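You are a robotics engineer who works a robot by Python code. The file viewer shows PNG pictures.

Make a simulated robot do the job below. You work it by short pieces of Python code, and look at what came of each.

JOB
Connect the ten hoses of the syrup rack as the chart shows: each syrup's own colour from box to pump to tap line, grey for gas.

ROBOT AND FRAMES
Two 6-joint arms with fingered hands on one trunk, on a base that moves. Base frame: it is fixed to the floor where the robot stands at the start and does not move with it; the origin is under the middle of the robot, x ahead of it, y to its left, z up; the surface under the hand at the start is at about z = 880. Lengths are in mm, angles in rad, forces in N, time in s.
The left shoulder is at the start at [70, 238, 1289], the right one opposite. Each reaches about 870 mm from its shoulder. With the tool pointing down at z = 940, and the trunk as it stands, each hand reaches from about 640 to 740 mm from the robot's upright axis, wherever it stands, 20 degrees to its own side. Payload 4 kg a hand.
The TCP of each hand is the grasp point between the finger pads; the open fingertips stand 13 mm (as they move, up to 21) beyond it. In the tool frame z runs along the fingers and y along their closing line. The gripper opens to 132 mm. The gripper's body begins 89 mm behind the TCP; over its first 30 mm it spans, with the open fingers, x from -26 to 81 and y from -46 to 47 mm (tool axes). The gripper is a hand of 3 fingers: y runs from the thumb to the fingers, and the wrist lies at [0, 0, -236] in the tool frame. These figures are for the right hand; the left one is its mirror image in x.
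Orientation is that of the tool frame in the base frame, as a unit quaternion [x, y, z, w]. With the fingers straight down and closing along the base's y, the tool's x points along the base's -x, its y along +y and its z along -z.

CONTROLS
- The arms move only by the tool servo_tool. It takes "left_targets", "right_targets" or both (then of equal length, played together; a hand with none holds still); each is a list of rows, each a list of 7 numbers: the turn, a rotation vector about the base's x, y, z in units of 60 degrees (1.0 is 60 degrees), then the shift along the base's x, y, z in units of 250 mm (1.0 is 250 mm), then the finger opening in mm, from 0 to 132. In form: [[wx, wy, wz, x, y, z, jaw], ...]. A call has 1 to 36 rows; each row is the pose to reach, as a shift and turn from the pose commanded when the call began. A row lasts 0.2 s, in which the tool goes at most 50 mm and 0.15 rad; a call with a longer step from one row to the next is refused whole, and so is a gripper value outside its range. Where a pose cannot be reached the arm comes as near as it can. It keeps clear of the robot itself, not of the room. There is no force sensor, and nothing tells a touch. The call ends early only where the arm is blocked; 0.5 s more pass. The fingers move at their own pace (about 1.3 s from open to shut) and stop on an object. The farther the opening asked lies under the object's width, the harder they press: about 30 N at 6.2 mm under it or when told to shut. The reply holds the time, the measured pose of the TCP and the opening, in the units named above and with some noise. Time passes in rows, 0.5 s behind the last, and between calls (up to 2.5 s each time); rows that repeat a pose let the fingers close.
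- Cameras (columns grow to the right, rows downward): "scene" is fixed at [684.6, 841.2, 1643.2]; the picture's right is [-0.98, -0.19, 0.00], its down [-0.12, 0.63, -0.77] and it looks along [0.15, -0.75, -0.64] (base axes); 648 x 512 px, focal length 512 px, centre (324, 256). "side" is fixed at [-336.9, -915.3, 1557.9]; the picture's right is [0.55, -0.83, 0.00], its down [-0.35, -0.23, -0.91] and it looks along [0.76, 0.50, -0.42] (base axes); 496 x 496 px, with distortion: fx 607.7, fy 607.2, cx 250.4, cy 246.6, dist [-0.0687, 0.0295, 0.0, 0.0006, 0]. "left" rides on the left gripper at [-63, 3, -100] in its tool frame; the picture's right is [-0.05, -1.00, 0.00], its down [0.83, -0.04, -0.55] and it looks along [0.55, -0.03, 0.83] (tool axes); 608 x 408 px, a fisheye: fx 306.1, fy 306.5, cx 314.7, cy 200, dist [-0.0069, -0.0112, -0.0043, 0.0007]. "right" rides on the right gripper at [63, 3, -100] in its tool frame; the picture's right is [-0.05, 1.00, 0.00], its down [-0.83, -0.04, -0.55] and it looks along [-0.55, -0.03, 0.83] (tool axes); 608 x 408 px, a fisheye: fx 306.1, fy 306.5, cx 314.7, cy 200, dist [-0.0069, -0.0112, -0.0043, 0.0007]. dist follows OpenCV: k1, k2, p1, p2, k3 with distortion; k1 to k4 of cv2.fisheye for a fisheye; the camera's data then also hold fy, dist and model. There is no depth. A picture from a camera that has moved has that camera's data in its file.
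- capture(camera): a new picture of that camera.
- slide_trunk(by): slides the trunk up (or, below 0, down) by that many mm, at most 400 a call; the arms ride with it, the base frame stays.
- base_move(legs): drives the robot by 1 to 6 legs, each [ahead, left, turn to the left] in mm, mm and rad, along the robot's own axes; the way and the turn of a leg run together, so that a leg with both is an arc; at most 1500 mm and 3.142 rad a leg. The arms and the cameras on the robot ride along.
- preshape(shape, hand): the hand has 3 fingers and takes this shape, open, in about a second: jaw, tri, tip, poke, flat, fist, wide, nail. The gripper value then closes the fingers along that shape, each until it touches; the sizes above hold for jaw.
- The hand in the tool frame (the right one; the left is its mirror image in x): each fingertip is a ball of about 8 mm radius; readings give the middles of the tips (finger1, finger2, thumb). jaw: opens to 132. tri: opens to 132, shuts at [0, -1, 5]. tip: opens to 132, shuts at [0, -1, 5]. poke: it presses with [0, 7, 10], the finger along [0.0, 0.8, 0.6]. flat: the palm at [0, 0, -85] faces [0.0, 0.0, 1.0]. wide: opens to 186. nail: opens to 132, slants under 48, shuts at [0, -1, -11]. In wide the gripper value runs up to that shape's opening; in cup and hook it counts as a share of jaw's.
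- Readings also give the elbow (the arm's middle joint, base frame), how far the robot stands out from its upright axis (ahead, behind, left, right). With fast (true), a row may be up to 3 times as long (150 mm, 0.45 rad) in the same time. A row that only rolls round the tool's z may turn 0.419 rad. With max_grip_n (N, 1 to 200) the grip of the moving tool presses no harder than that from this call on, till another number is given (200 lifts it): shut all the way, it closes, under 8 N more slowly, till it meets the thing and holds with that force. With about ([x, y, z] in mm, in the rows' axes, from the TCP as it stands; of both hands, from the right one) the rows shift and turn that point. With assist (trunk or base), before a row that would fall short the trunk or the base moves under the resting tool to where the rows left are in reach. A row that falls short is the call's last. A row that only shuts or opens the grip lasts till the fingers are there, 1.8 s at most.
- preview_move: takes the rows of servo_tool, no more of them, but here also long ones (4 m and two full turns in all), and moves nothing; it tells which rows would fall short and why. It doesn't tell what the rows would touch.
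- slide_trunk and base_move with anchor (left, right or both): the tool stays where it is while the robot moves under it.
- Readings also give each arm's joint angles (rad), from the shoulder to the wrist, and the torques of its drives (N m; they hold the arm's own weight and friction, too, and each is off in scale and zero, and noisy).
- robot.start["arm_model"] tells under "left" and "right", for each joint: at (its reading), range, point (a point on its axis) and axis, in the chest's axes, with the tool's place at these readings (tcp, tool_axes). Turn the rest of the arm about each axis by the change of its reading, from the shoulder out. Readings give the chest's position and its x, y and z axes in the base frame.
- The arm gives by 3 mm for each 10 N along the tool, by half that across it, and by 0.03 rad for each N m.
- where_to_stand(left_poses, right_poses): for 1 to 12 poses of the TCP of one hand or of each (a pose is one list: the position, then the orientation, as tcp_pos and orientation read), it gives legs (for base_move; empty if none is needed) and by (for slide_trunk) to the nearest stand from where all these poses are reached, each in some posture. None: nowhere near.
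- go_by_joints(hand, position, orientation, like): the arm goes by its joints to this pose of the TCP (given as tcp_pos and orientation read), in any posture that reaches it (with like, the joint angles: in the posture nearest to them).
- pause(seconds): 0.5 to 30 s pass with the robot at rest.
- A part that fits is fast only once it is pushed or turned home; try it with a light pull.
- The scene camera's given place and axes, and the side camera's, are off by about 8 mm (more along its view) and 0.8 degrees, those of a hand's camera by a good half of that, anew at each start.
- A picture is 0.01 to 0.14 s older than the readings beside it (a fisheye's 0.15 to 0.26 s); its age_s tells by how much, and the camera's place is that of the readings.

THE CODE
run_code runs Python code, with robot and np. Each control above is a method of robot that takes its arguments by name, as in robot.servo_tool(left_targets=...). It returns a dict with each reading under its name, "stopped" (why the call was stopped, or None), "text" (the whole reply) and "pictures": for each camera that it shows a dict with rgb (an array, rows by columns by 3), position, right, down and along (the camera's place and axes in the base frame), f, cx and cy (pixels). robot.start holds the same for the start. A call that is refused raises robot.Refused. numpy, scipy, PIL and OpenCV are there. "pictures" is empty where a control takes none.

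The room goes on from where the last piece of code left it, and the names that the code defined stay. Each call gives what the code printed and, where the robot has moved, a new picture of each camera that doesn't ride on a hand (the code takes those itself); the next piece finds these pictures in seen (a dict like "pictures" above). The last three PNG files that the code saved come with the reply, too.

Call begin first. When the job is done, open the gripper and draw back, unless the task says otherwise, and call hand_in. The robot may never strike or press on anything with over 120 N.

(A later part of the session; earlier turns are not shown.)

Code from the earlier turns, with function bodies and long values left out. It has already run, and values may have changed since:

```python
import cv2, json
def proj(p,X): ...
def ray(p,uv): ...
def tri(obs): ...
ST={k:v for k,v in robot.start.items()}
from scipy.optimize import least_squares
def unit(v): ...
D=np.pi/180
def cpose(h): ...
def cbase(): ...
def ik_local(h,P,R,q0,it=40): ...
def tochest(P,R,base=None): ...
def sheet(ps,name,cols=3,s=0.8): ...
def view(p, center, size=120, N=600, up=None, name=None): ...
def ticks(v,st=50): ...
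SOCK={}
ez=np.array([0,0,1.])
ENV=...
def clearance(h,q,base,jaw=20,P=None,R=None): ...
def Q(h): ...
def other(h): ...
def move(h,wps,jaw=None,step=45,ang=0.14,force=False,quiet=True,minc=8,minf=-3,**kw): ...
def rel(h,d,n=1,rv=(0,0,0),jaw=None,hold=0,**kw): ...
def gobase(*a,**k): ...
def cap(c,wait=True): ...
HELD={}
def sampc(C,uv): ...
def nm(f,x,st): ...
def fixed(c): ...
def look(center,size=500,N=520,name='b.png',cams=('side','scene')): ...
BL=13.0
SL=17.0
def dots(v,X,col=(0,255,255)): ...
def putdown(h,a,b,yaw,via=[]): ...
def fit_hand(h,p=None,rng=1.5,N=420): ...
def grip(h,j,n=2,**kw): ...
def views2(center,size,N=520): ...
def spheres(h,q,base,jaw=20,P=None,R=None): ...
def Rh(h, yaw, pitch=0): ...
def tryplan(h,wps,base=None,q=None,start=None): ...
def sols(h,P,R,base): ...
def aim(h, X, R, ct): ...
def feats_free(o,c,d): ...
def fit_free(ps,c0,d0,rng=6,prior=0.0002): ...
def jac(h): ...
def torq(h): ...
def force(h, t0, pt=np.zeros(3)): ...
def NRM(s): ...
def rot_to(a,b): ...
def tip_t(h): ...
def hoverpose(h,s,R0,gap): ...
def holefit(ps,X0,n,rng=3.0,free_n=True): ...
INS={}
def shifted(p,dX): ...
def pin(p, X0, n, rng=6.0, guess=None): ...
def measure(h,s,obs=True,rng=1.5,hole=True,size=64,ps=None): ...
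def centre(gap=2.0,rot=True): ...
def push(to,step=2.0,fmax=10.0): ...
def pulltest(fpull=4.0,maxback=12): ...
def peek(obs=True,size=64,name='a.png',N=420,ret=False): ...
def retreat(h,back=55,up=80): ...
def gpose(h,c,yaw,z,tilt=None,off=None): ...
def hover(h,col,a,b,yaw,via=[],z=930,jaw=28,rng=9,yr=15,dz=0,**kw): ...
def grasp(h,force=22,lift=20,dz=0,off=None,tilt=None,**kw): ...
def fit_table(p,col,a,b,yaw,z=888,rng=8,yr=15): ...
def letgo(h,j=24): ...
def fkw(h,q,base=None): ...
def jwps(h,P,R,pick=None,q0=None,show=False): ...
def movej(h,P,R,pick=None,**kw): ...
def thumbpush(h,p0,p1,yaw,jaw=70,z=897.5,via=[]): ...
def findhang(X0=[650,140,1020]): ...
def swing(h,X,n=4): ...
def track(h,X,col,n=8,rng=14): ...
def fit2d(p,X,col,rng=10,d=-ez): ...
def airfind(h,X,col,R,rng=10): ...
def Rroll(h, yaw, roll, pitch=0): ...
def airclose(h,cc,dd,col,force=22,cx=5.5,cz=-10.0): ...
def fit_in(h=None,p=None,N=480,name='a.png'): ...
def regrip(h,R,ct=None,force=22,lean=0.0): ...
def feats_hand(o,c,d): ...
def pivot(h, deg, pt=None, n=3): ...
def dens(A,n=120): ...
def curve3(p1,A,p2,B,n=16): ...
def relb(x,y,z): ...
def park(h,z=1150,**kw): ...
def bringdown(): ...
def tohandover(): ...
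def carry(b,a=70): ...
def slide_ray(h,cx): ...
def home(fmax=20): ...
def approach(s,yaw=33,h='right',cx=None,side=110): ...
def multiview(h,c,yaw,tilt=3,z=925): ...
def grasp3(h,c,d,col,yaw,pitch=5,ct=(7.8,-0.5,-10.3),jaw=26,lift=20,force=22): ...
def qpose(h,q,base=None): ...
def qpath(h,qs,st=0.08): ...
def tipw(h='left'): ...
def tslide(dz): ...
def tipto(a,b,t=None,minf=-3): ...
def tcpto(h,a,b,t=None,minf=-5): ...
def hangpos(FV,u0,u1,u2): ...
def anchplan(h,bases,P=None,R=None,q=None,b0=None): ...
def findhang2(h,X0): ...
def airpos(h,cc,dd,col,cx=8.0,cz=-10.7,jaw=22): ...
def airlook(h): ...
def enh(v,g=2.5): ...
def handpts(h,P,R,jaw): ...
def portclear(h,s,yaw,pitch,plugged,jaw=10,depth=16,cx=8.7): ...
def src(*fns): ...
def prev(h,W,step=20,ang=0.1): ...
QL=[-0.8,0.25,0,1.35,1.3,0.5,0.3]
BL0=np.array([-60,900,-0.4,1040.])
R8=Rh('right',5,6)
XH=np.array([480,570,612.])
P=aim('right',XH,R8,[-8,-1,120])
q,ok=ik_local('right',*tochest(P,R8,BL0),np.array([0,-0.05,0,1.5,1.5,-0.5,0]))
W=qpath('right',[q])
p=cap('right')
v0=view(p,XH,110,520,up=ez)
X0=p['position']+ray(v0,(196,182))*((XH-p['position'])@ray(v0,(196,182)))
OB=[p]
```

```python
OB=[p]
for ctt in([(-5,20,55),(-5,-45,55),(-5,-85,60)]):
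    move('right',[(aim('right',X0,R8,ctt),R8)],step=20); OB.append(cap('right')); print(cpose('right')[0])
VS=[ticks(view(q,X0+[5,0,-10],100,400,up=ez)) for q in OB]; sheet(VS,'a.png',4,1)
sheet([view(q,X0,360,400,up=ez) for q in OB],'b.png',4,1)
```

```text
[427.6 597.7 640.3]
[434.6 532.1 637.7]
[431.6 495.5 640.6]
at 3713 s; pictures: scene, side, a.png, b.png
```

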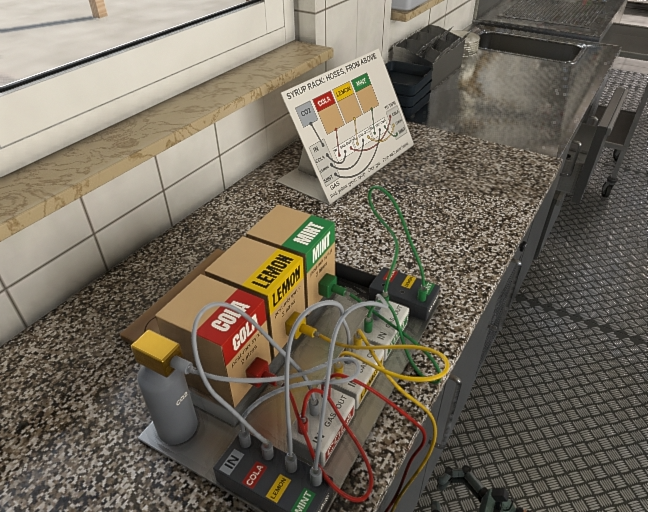

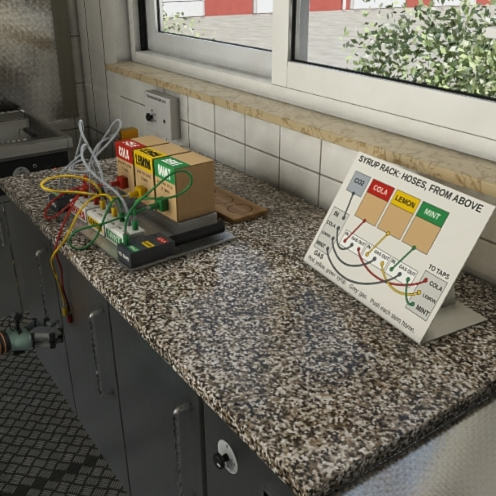

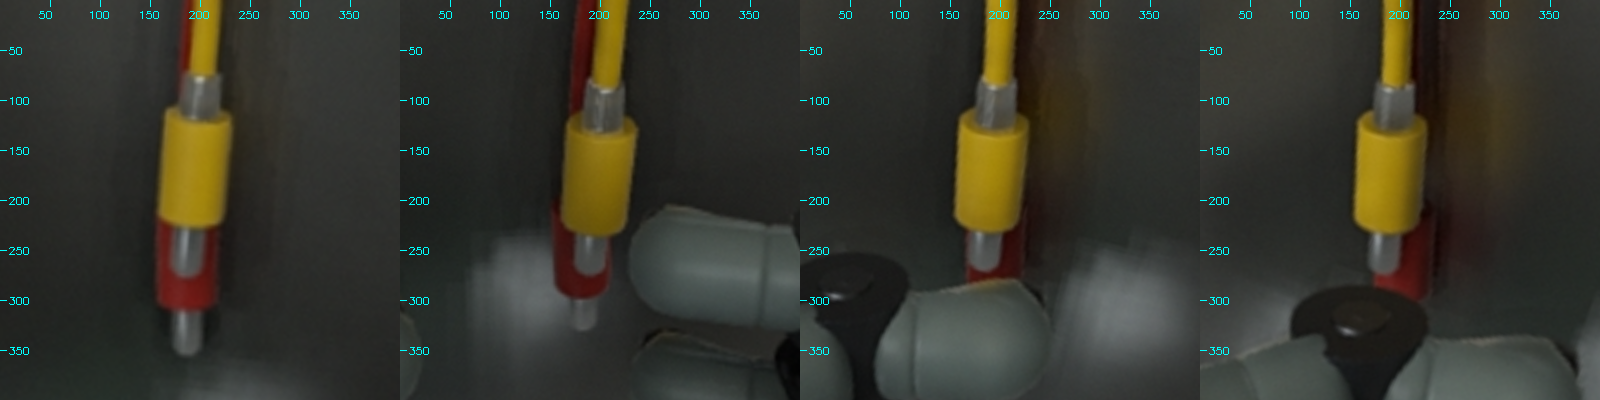

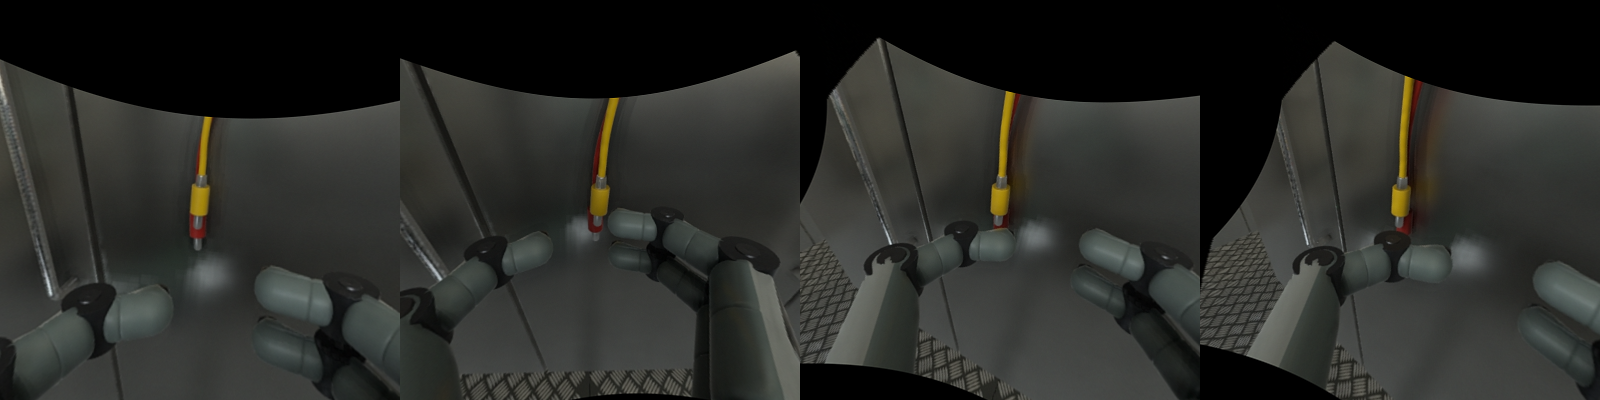

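```python
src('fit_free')
Xy,e=tri([(VS[0],(195,168)),(VS[1],(198,176)),(VS[2],(190,172)),(VS[3],(190,173))]); print('yellow',Xy,np.round(e,1).tolist())
Xt,e=tri([(VS[0],(187,262)),(VS[1],(191,262)),(VS[2],(184,258)),(VS[3],(184,261))]); print('ytip',Xt,np.round(e,1).tolist(),unit(Xt-Xy)*100)
Xr,e=tri([(VS[0],(187,300)),(VS[1],(180,288)),(VS[3],(200,291))]); print('red bottom',Xr,np.round(e,1).tolist())
cy,dy,_=fit_free(OB,Xy,unit(Xt-Xy),rng=1.5,prior=0.0002); print(cy,dy*100)
vs=[]
for q in OB: w=view(q,cy,70,360,up=ez); dots(w,feats_free(q['position'],cy,dy)[0]); vs.append(w)
sheet(vs,'a.png',4,1)
```

```text
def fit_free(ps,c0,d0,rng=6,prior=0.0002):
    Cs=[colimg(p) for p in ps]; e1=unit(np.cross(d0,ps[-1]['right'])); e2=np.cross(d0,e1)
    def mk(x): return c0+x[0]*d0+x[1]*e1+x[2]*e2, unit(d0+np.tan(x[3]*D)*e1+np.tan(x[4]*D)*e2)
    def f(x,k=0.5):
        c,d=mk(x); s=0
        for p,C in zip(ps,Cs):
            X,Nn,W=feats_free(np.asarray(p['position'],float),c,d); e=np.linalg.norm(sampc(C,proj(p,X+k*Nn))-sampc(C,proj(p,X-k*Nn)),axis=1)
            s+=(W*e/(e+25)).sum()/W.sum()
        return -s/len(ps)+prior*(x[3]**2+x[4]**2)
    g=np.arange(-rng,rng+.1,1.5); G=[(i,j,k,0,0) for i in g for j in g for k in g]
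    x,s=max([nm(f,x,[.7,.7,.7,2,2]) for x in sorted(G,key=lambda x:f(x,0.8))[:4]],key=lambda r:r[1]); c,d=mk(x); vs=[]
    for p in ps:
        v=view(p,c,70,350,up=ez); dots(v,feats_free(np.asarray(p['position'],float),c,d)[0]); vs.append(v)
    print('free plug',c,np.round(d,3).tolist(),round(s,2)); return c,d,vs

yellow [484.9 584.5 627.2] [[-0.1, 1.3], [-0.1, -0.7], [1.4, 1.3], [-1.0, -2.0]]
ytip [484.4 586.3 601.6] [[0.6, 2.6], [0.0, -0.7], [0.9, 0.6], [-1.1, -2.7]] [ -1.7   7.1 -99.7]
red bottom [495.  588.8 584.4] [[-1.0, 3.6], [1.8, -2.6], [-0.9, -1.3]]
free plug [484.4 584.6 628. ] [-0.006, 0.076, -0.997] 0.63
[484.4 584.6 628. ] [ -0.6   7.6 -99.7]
at 3713 s; pictures: a.png
```

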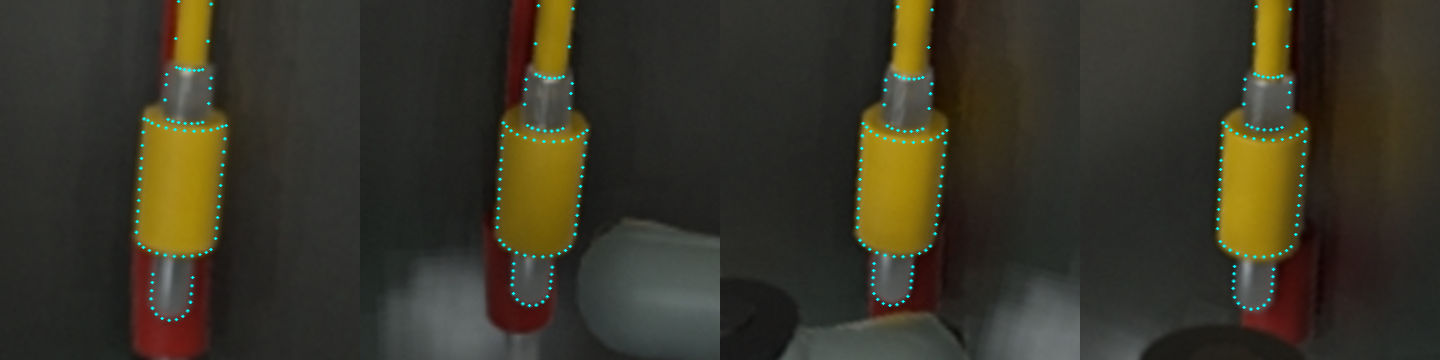

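```python
ENV['counter']=([467,-1500,835],[1300,1180,880]); ENV['doors']=([503,-1500,0],[1300,1180,840])
ENV['hand1']=([443,-1500,0],[505,370,800]); ENV['hand2']=([443,688,0],[505,1180,800])
Rg=Rh('right',4,6); Rg=rot_to(Rg@unit(np.array([-0.995,0.01,0.09])),dy)@Rg; print(Rg[:,2],Rg.T@dy)
move('right',[(aim('right',cy,Rg,[-8,-1,55]),Rg),(aim('right',cy,Rg,[-8,-1,25]),Rg)],step=20,jaw=28)
move('right',[(aim('right',cy,Rg,[-8,-1,-5]),Rg)],step=8,jaw=28)
p=cap('right'); uv,sc=fit2d(p,cy,'y',2.5,d=dy); v=ray(p,uv); X=p['position']+v*((cy-p['position'])@v); P,R_=p['tcp']; cc=R_.T@(X-P); dd=R_.T@dy; print(X,cc,dd,sc)
airpos('right',cc,dd,'y',cx=8,cz=-10.7,jaw=22);
```

```text
[ 1.   0.1 -0.1] [-1.   0.   0.1]
[484.9 584.1 628.5] [-7.7 -0.3 -4.2] [-1.   0.   0.1] 1.06093789568069
False [ 6.6 -0.1  0.5] [ 6.5 -0.3 -0.3]
at 3720 s; pictures: scene, side, b.png
```

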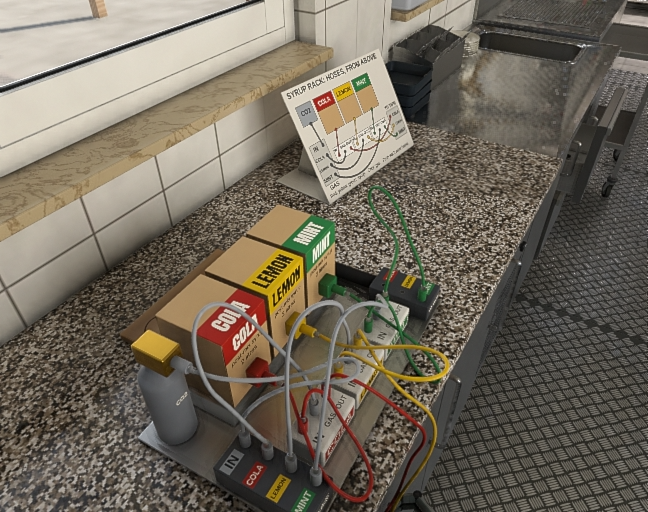

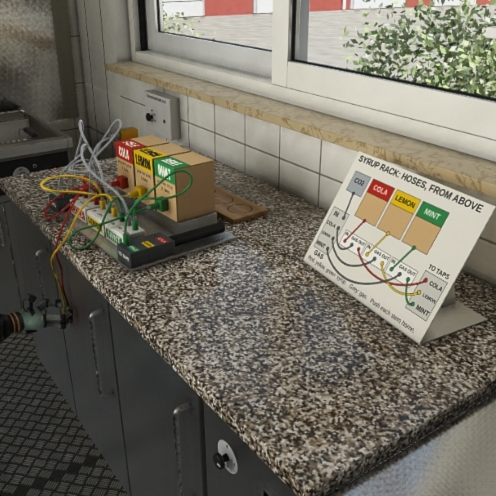

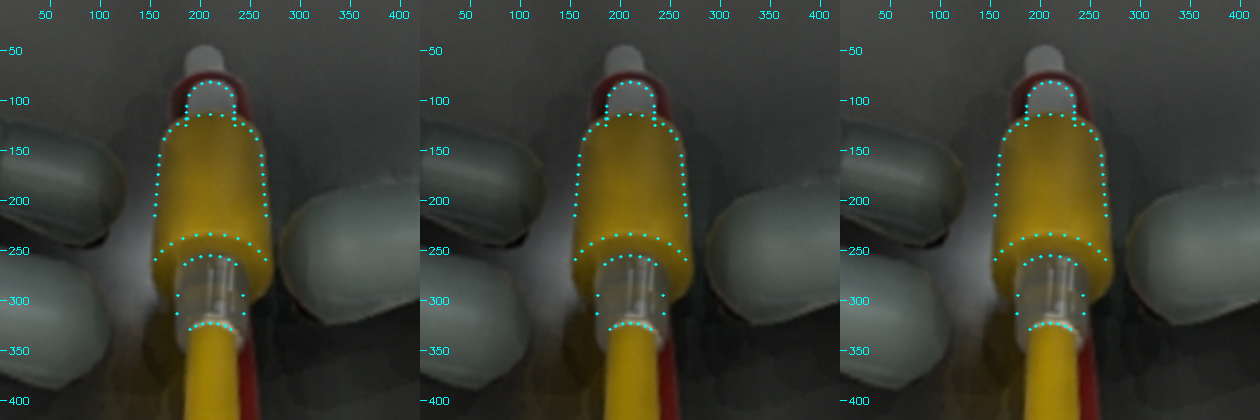

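```python
grip('right',0,max_grip_n=5); g1=ST['right_finger_gap']; v1=fit_hand('right',rng=2)
print(g1)
if 9<g1<13: grip('right',0,max_grip_n=22)
v2=fit_hand('right',rng=1.5); print(ST['right_finger_gap']); sheet([v1,v2],'a.png',2,1)
```

```text
right held c [ -8.5  -1.3 -10.8] yaw -0.8 pitch 4.3 shift [ 0.5 -0.1 -1.4  1.1] score 0.57 y [10.2, 12.6, -16.4]
11.2
right held c [ -9.4  -1.2 -10.9] yaw -0.6 pitch 3.6 shift [0.9 0.1 0.2 0.6] score 0.57 y [9.1, 12.6, -14.9]
8.8
at 3724 s; pictures: scene, side, a.png
```

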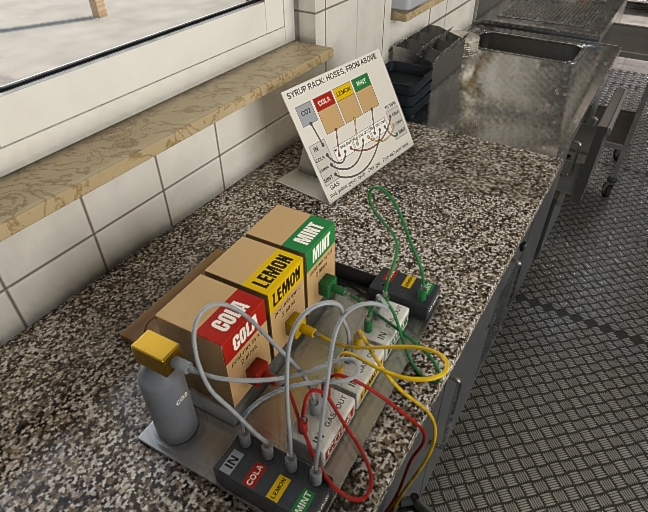

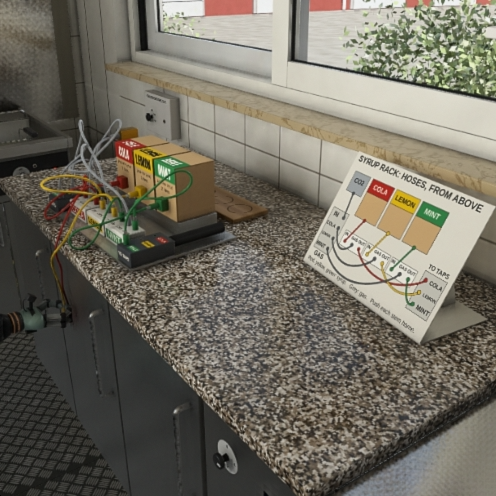

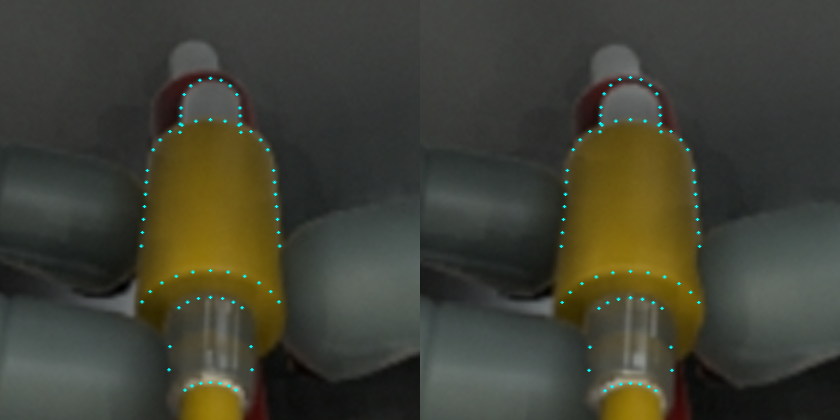

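```python
move('right',[((455,570,645),Rh('right',5,6)),((410,490,720),Rh('right',12,6))],step=15,minf=3)
print(np.round(Q('right'),2).tolist(),ST['right_finger_gap'])
gobase(-120,860,-0.4); tslide(170)
print(cpose('right')[0],ST['right_finger_gap'])
sheet(views2((480,480,950),560,520),'b.png',2,1)
```

```text
[-0.07, 0.32, 0.0, 1.78, 1.5, -0.59, 0.4] 8.7
base [-118.2  856.6] -0.397 1040
[347.2 452.9 891.9] 8.6
at 3731 s; pictures: scene, side, b.png
```

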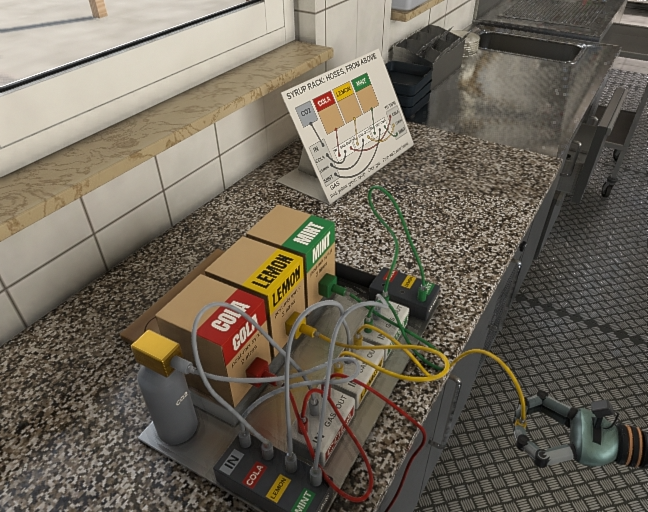

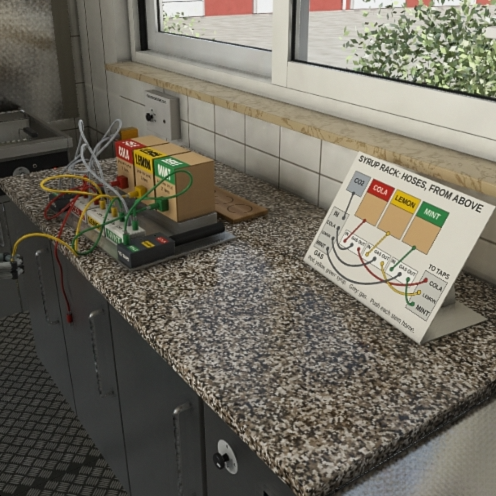

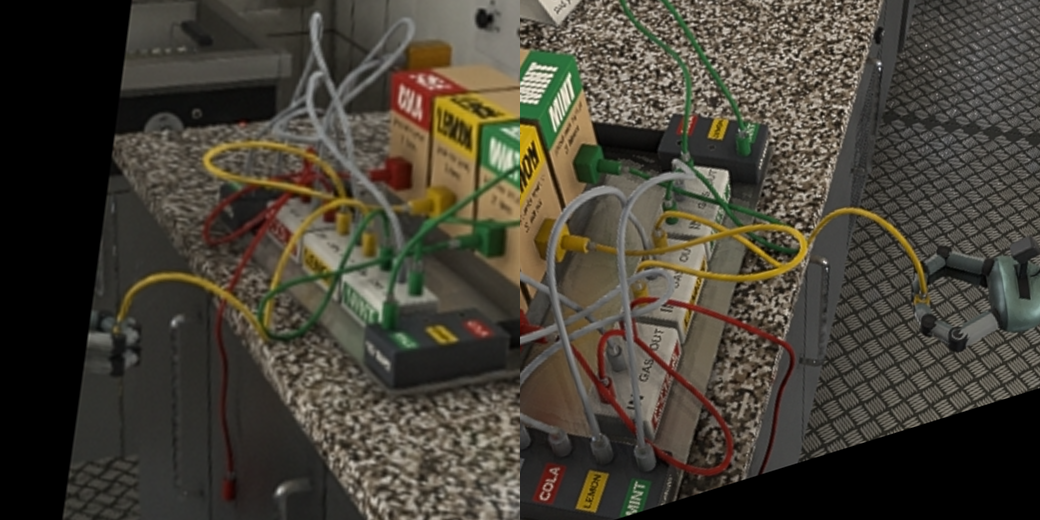

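```python
tslide(215)
print(cbase(),cpose('right')[0],ST['right_finger_gap'])
sheet(views2((480,450,1020),560,520),'b.png',2,1)
p=cap('right'); sheet([view(p,np.array([540,460,970.]),360,560,up=ez)],'a.png',1,1)
```

```text
[-118.4  856.5   -0.4 1423.9] [ 348.2  453.  1106. ] 8.6
at 3736 s; pictures: scene, side, b.png, a.png
```

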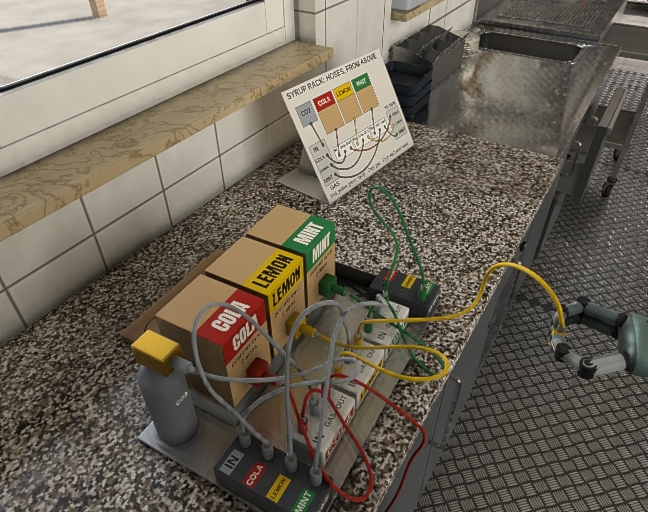

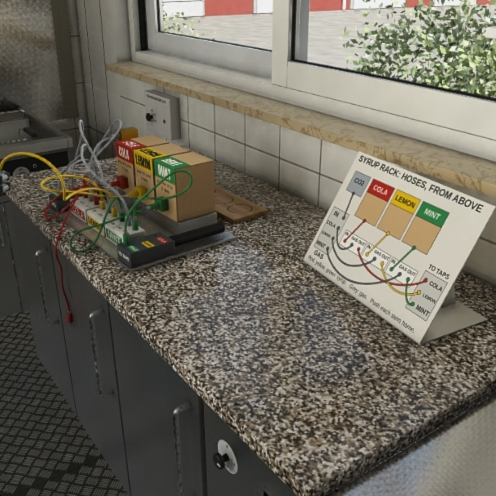

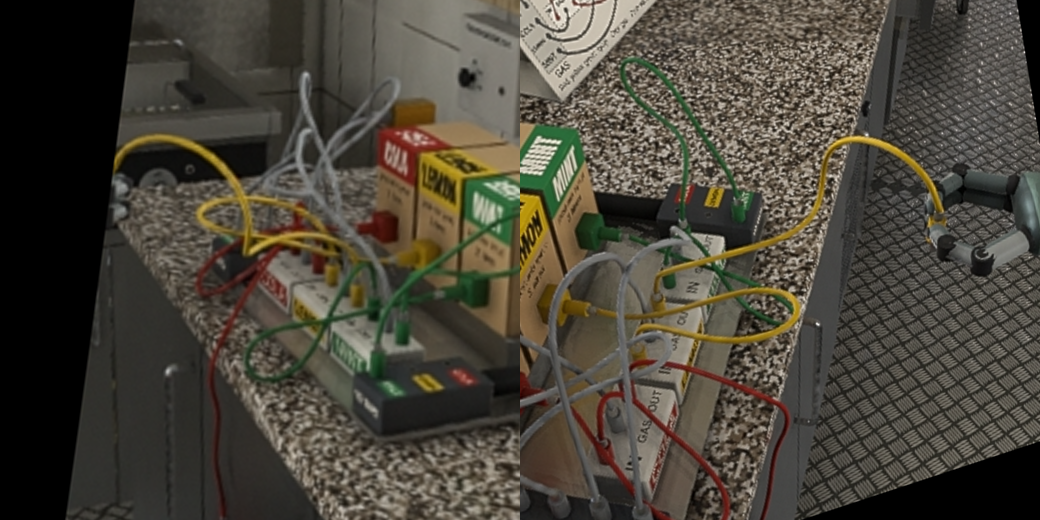

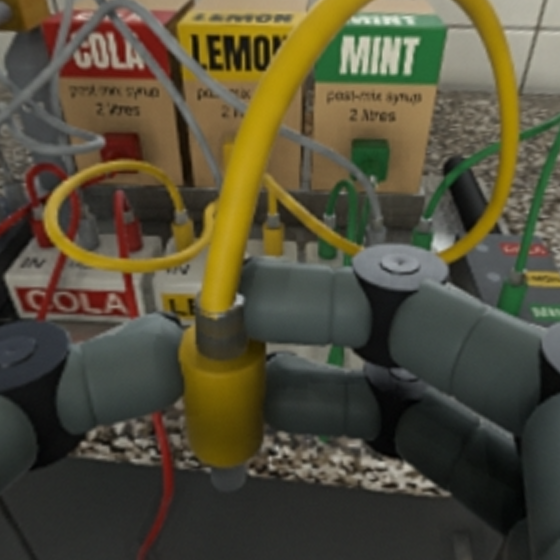

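```python
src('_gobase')
tslide(30)
for bb in([-135,644,-0.075],[-140,390,0.25]):
    gobase(*bb); print(cpose('right')[0],ST['right_finger_gap'])
sheet(views2((540,400,1080),560,520),'b.png',2,1)
```

```text
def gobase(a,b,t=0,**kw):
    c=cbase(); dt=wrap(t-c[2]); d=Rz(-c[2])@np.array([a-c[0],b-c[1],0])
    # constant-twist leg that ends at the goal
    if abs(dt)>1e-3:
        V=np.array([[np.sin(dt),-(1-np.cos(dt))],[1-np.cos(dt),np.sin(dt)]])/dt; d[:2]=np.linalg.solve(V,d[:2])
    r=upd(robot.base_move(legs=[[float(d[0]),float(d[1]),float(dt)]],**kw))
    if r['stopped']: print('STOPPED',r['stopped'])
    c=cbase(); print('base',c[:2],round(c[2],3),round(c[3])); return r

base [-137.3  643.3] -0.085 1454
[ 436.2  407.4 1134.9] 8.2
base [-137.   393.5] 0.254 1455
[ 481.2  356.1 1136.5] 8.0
at 3743 s; pictures: scene, side, b.png
```

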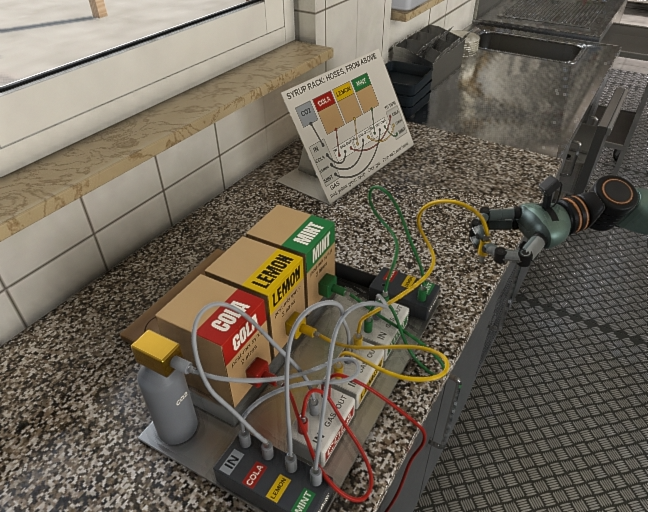

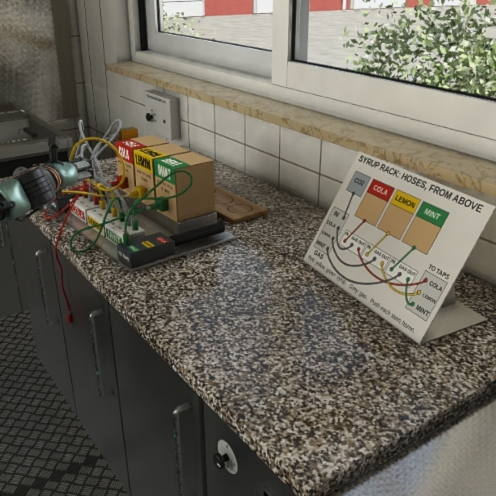

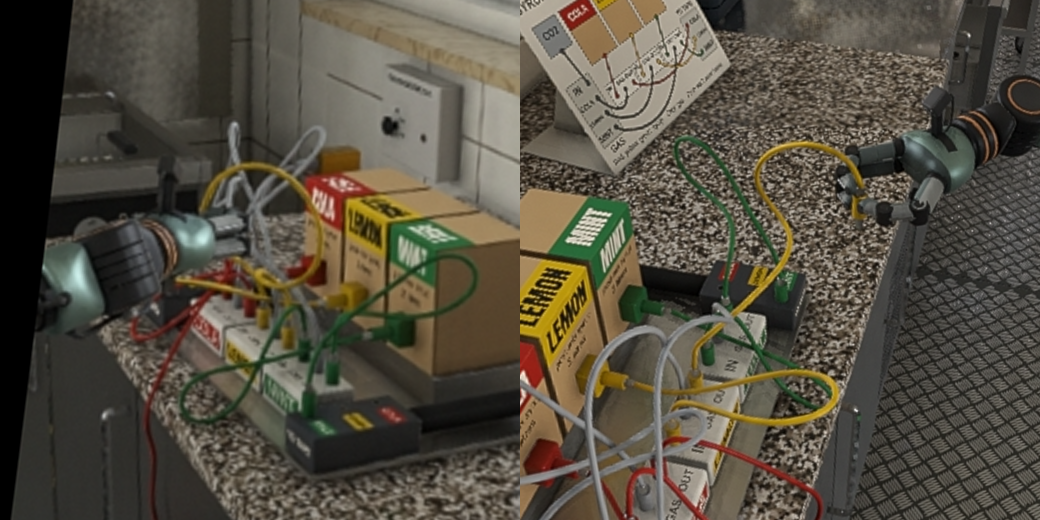

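```python
for bb in([-90,140,0.575],[10,-100,0.9]):
    gobase(*bb); print(cpose('right')[0],ST['right_finger_gap'])
v=fit_hand('right')
VV=[ticks(v_) for v_ in views2((600,320,1080),480,520)]; sheet(VV,'b.png',2,1)
p=cap('right'); sheet([view(p,np.array([610,380,1000.]),380,560,up=ez)],'a.png',1,1)
print(np.round(Q('right'),2).tolist(),cpose('right')[1][:,2])
```

```text
base [-87.8 136.1] 0.578 1454
[ 511.3  295.4 1134.3] 8.0
base [ 10.6 -99.3] 0.899 1455
[ 528.6  242.2 1135.6] 8.0
right held c [ -9.8  -1.2 -10.6] yaw -1.3 pitch 4.7 shift [ 0.4  0.2 -0.7 -1.1] score 0.59 y [8.4, 12.6, -14.9]
[-0.07, 0.32, 0.0, 1.78, 1.5, -0.59, 0.4] [ 0.1  1.  -0.1]
at 3750 s; pictures: scene, side, b.png, a.png
```

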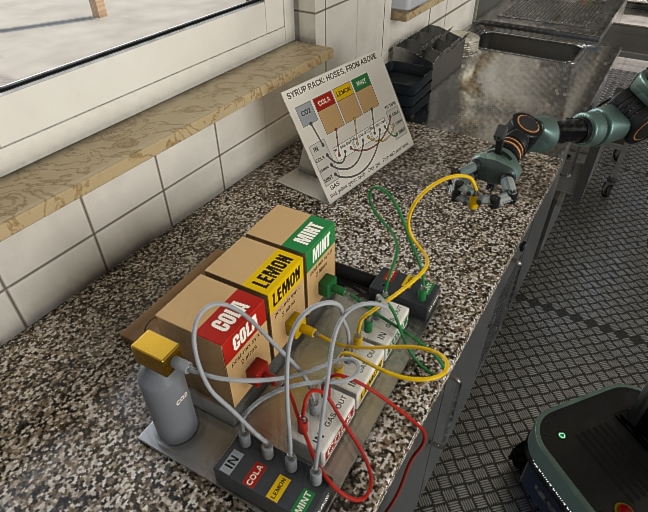

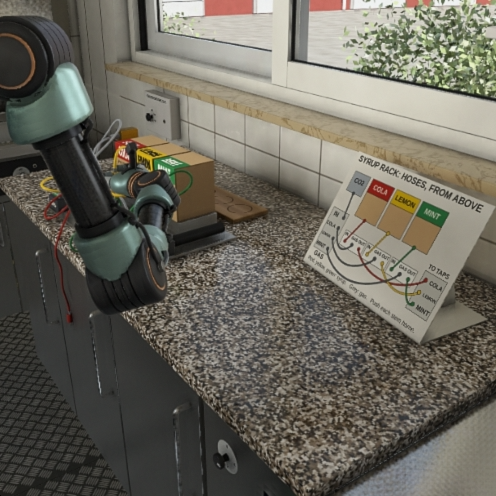

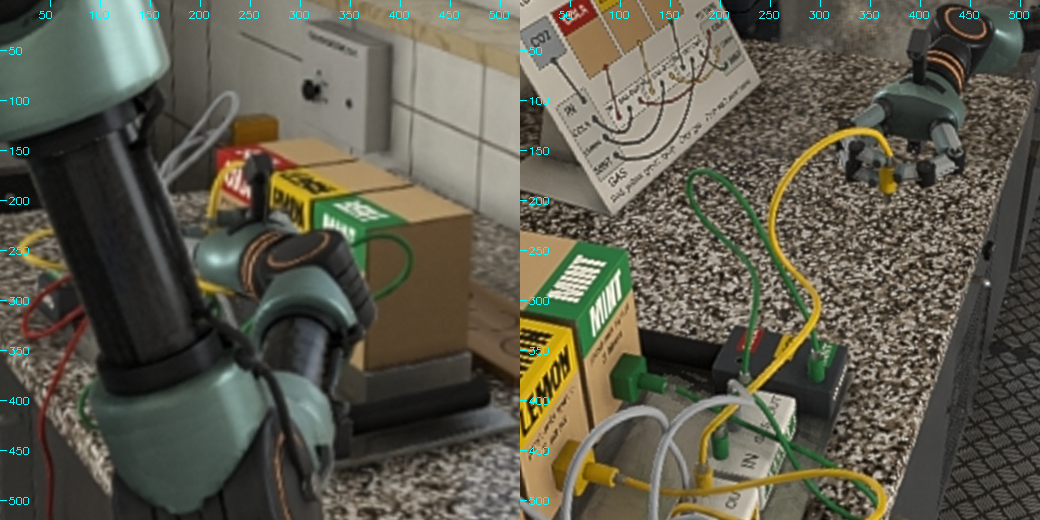

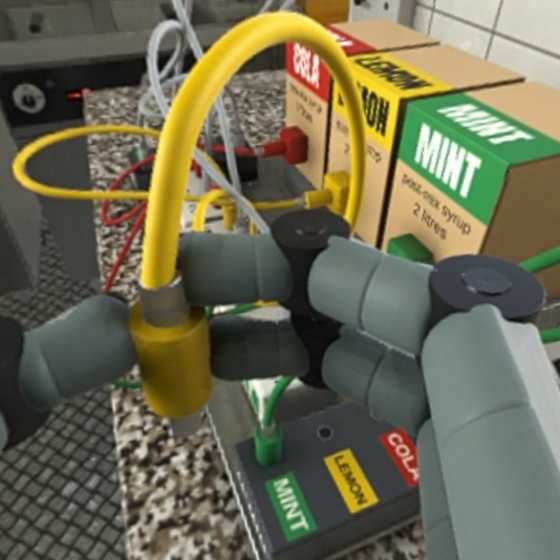

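```python
PH,RH=hoverpose('right','tL',Rh('right',122,6),12); print(PH,RH[:,2]*100)
b0=cbase(); b1=b0.copy(); b1[3]=1310
W1=[((560,200,1140),Rh('right',95,6))]
q=tryplan('right',W1)
P1=np.array([560,200,1140-(b0[3]-1310)]); print(clearance('right',q,b1,10))
q2=anchplan('right',[[120,-40,0.9]],P1,W1[0][1],q,b1)
W2=[((625,215,985),Rh('right',115,6)),(PH-RH[:,2]*62*[1,1,0]+[0,0,2],RH),(PH,RH),(PH-[0,0,30],RH)]
tryplan('right',W2,np.array([120,-40,0.9,1310]),q2,(P1,W1[0][1]))
```

```text
[608.8 311.3 979.4] [-52.6  84.6  -8.2]
right margin 0.8 jump 0.24 [-0.04, 0.55, 0.0, 1.65, 1.93, -0.73, 0.16] [(220.2, 'counter', 'fore'), (192.9, 'taps', 'finger')]
[(77.7, 'counter', 'fore'), (70.5, 'taps', 'finger')]
[ 120.   -40.     0.9 1310. ] 0.48 [-0.45, 0.63, 0.0, 2.04, 2.02, -0.49, 0.07] [(77.8, 'counter', 'fore'), (70.5, 'taps', 'finger')]
right margin 0.62 jump 0.23 [0.31, 0.32, 0.0, 1.13, 1.81, -1.35, -0.11] [(26.7, 'counter', 'fore'), (1.4, 'taps', 'finger')]
at 3750 s; pictures: none, as the robot has not moved
```

```python
move('right',W1,step=20,ang=0.1)
tslide(1310-cbase()[3])
gobase(120,-40,0.9,anchor='right')
print(cbase(),cpose('right')[0],ST['right_finger_gap'],np.round(Q('right'),2).tolist())
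move('right',W2[:1],step=15,ang=0.08)
VV=[ticks(v_) for v_ in views2((620,300,1030),400,520)]; sheet(VV,'b.png',2,1)
p=cap('right'); sheet([view(p,np.array([600,320,970.]),240,560,up=ez)],'a.png',1,1)
```

```text
base [119.2 -37.5] 0.894 1310
[ 119.1  -37.5    0.9 1309.8] [561.8 201.2 994.9] 7.8 [-0.45, 0.62, 0.0, 2.05, 2.0, -0.49, 0.09]
at 3761 s; pictures: scene, side, b.png, a.png
```

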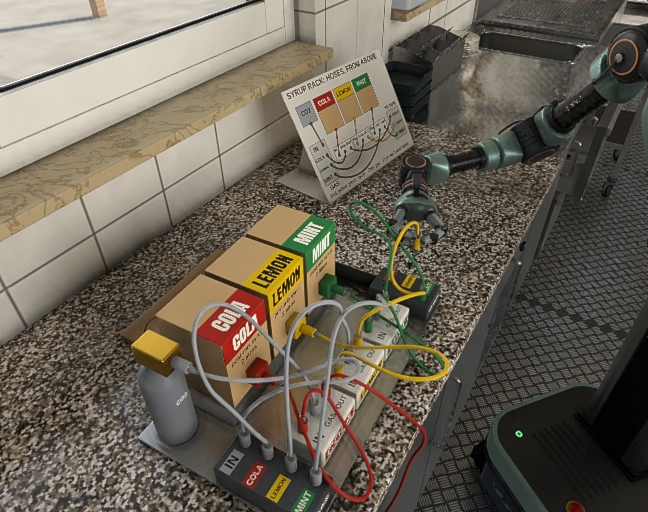

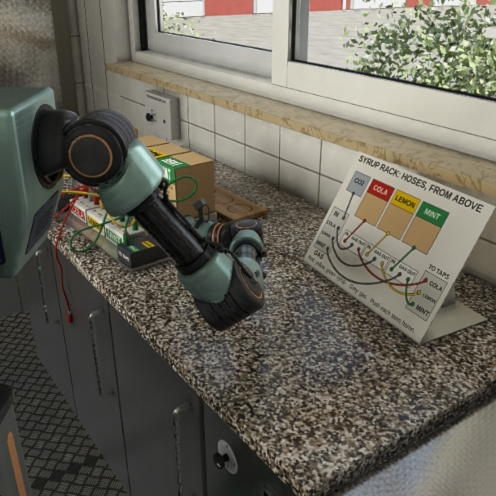

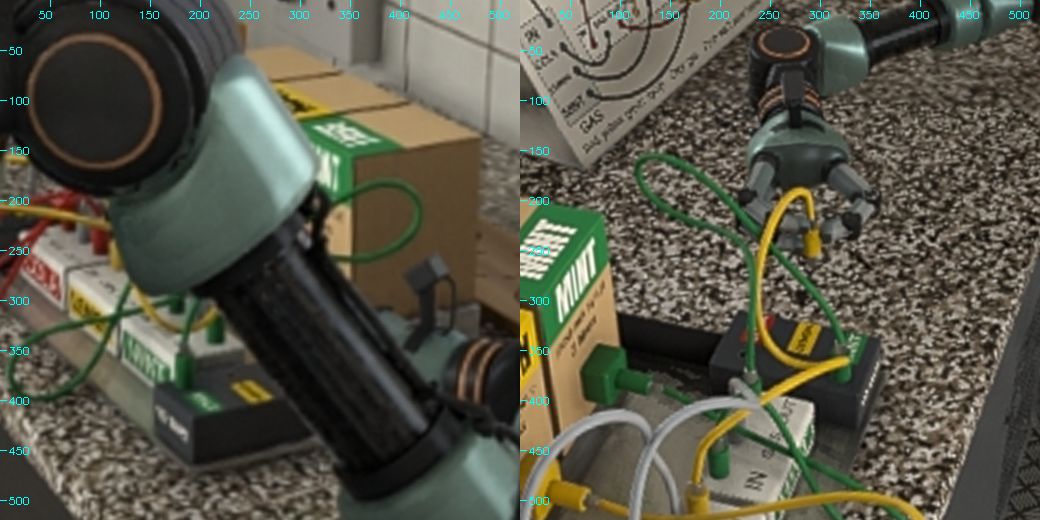

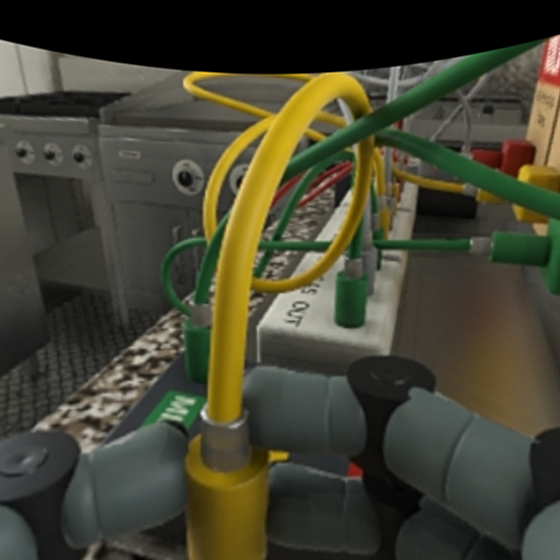

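```python
move('right',W2[1:3],step=8,ang=0.06)
v=fit_hand('right'); print(ST['right_finger_gap']); slide_ray('right',-8.8)
measure('right','tL',obs=False)
p=cap('right')
sheet([cv2.resize(v['rgb'],(480,480)),ticks(enh(view(p,SOCK['tL']+[0,0,10],64,480,up=ez))),view(p,SOCK['tL']+[0,0,40],220,480,up=ez)],'b.png',3,0.9)
```

```text
right held c [-10.8  -1.1 -10.7] yaw -1.1 pitch 4.1 shift [1.  0.1 0.2 0.6] score 0.59 y [8.6, 12.6, -15.4]
7.7
c_t [ -8.8  -0.9 -13.1]
pins [([3.4, 0.4, -0.9], np.float64(0.99))]
tip-hole [ 4.4 -1.1 11.6] axis err deg [ 0.4 -0.5  0. ] c_t [ -8.8  -0.9 -13.1] d_t [-99.7  -1.9   7.1]
at 3766 s; pictures: scene, side, a.png, b.png
```

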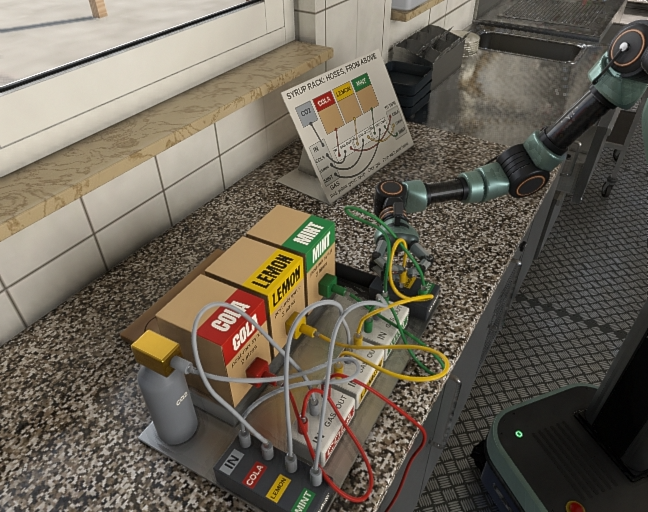

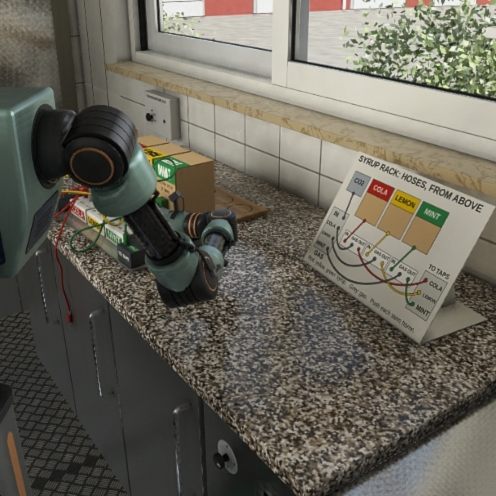

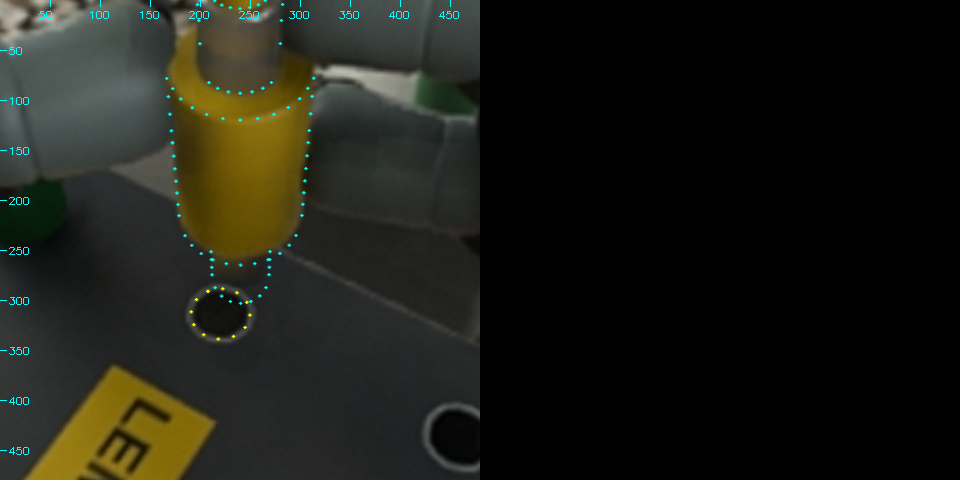

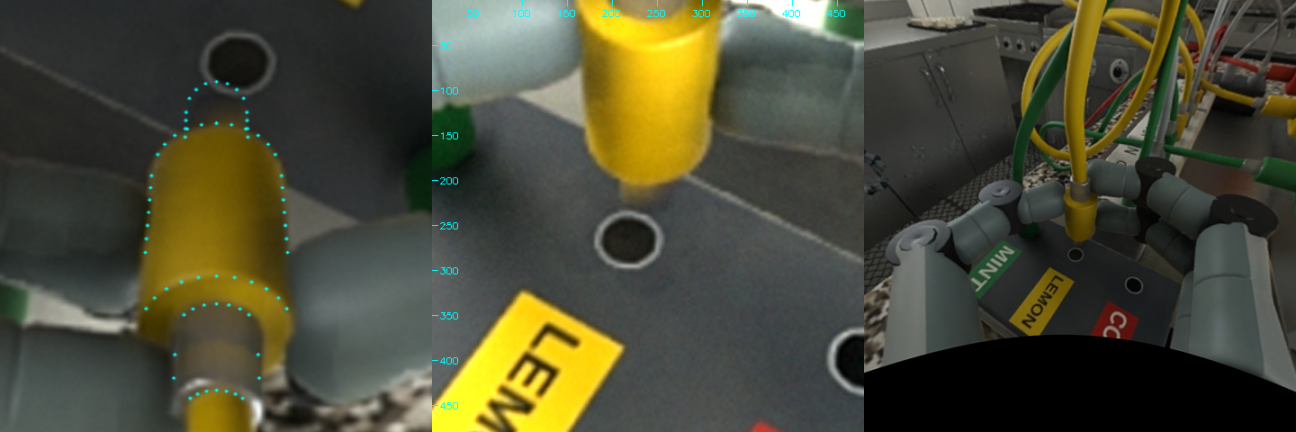

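```python
HELD['right']=(np.array([-8.5,-1.1,-11.4]),HELD['right'][1],'y')
measure('right','tL',obs=False); centre(8); measure('right','tL',obs=False); centre(3); measure('right','tL',obs=False,hole=False); p=cap('right')
sheet([ticks(enh(view(p,SOCK['tL']+[0,0,5],40,480,up=ez),3))],'b.png',1,1)
```

```text
pins [([3.4, 0.4, -0.9], np.float64(0.98))]
tip-hole [ 3.3  0.3 11.8] axis err deg [ 0.4 -0.5  0. ] c_t [ -8.5  -1.1 -11.4] d_t [-99.7  -1.9   7.1]
pins [([3.4, 0.2, -1.0], np.float64(0.94))]
tip-hole [ 0.1 -0.3  7.9] axis err deg [ 0.1 -0.   0. ] c_t [ -8.5  -1.1 -11.4] d_t [-99.7  -1.9   7.1]
tip-hole [ 0.1 -0.   3. ] axis err deg [ 0.1 -0.   0. ] c_t [ -8.5  -1.1 -11.4] d_t [-99.7  -1.9   7.1]
at 3770 s; pictures: scene, side, a.png, b.png
```

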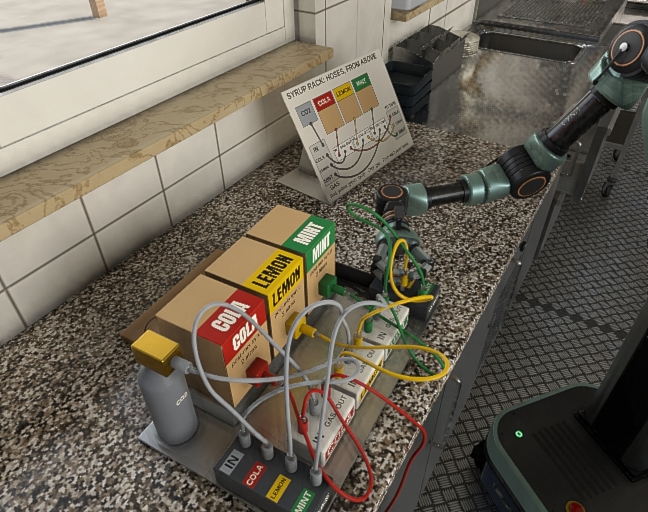

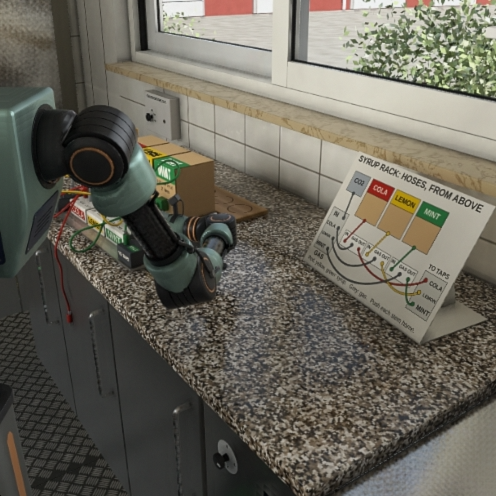

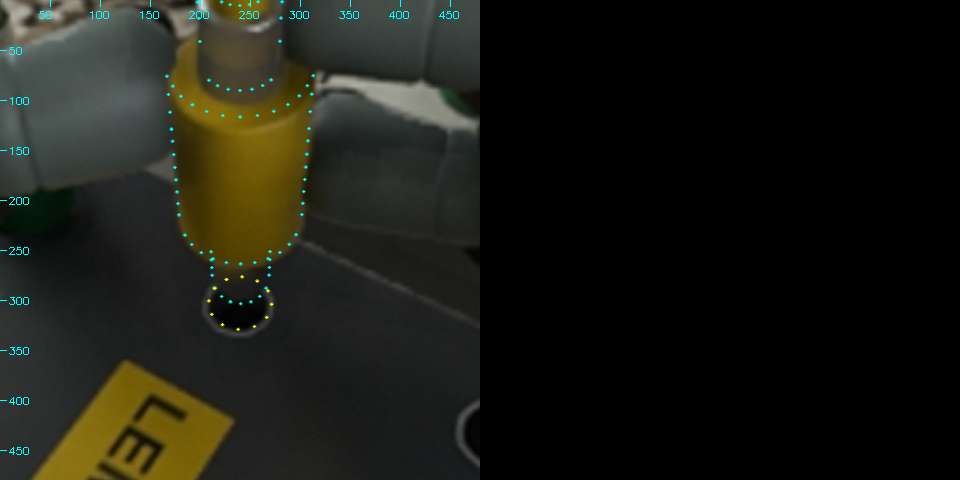

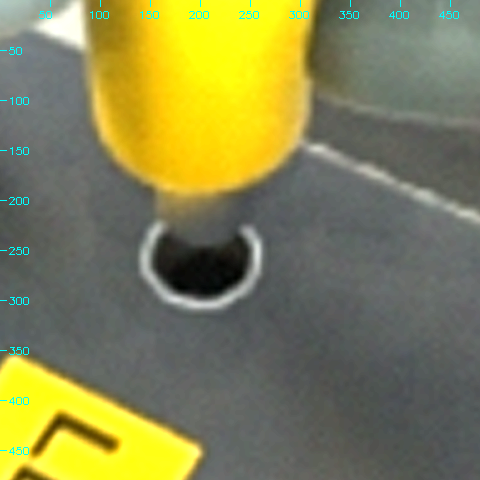

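```python
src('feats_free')
print(BL,SL)
def manfit(ys,cx=-8.5):
    h=INS['h']; v=INS['vs'][0]; P,R=INS['P'],INS['R']; c0,d0,col=HELD[h]
    def mk(x): return np.array([cx,c0[1],x[0]]),unit(np.array([-np.cos(x[1]*D),d0[1],np.sin(x[1]*D)]))
    def pr(x):
        c,d=mk(x); c,d=P+R@c,R@d; o=np.asarray(v['position'])-c; n=unit(o-d*(o@d))
        return np.array([proj(v,c+s*d+r*n)[0][1] for s,r in FE])
    x0=[c0[2],np.arcsin(d0[2])/D]; print('pred',pr(x0).round(0).tolist())
    if ys is None: return
    r=least_squares(lambda x:pr(x)-np.array(ys),x0); print(r.x,r.fun.round(1).tolist()); return mk(r.x)
FE=[(BL+SL,4),(BL,8),(-BL,8),(-BL,4.75),(-BL-12,4.75)]
manfit(None)
```

```text
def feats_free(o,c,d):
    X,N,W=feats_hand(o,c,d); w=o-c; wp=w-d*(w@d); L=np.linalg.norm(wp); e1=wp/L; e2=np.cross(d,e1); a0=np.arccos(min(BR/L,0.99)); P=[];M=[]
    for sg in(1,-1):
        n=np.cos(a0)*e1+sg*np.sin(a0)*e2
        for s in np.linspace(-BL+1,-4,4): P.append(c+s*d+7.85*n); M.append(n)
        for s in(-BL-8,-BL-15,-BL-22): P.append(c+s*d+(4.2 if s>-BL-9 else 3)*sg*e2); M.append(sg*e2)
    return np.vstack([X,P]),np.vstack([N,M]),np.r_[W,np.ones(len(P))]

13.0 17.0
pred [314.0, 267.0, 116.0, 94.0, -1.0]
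at 3770 s; pictures: none, as the robot has not moved
```

```python
c,d=manfit([307,272,127,108,21]); print(c,d*100)
rel('right',[0,0,5]); HELD['right']=(c,d,'y')
measure('right','tL',obs=False); centre(7); measure('right','tL',obs=False); centre(3); measure('right','tL',obs=False,hole=False); p=cap('right')
sheet([ticks(enh(view(p,SOCK['tL']+[0,0,5],40,480,up=ez),3))],'b.png',1,1)
portclear('right','tL',122,np.arcsin(d[2])/D,['mO','mG','tM'],cx=8.5)
```

```text
pred [314.0, 267.0, 116.0, 94.0, -1.0]
[-12.3   7.8] [1.3, -3.1, 4.7, -0.6, -2.5]
[ -8.5  -1.1 -12.3] [-99.1  -1.9  13.5]
pins [([2.8, 0.7, -0.5], np.float64(1.0))]
tip-hole [-1.2  1.6  8.5] axis err deg [-2.1  3.4  0.1] c_t [ -8.5  -1.1 -12.3] d_t [-99.1  -1.9  13.5]
pins [([3.2, 0.5, -0.7], np.float64(0.85))]
tip-hole [ 0.3 -0.3  6.9] axis err deg [-0.1 -0.1  0. ] c_t [ -8.5  -1.1 -12.3] d_t [-99.1  -1.9  13.5]
tip-hole [-0.1 -0.   3. ] axis err deg [-0.1 -0.   0. ] c_t [ -8.5  -1.1 -12.3] d_t [-99.1  -1.9  13.5]
right tL 122 7.765222151790578 {'tM': (5.5, 't'), 'taps': (0.6, 'f')}
at 3776 s; pictures: scene, side, a.png, b.png
```

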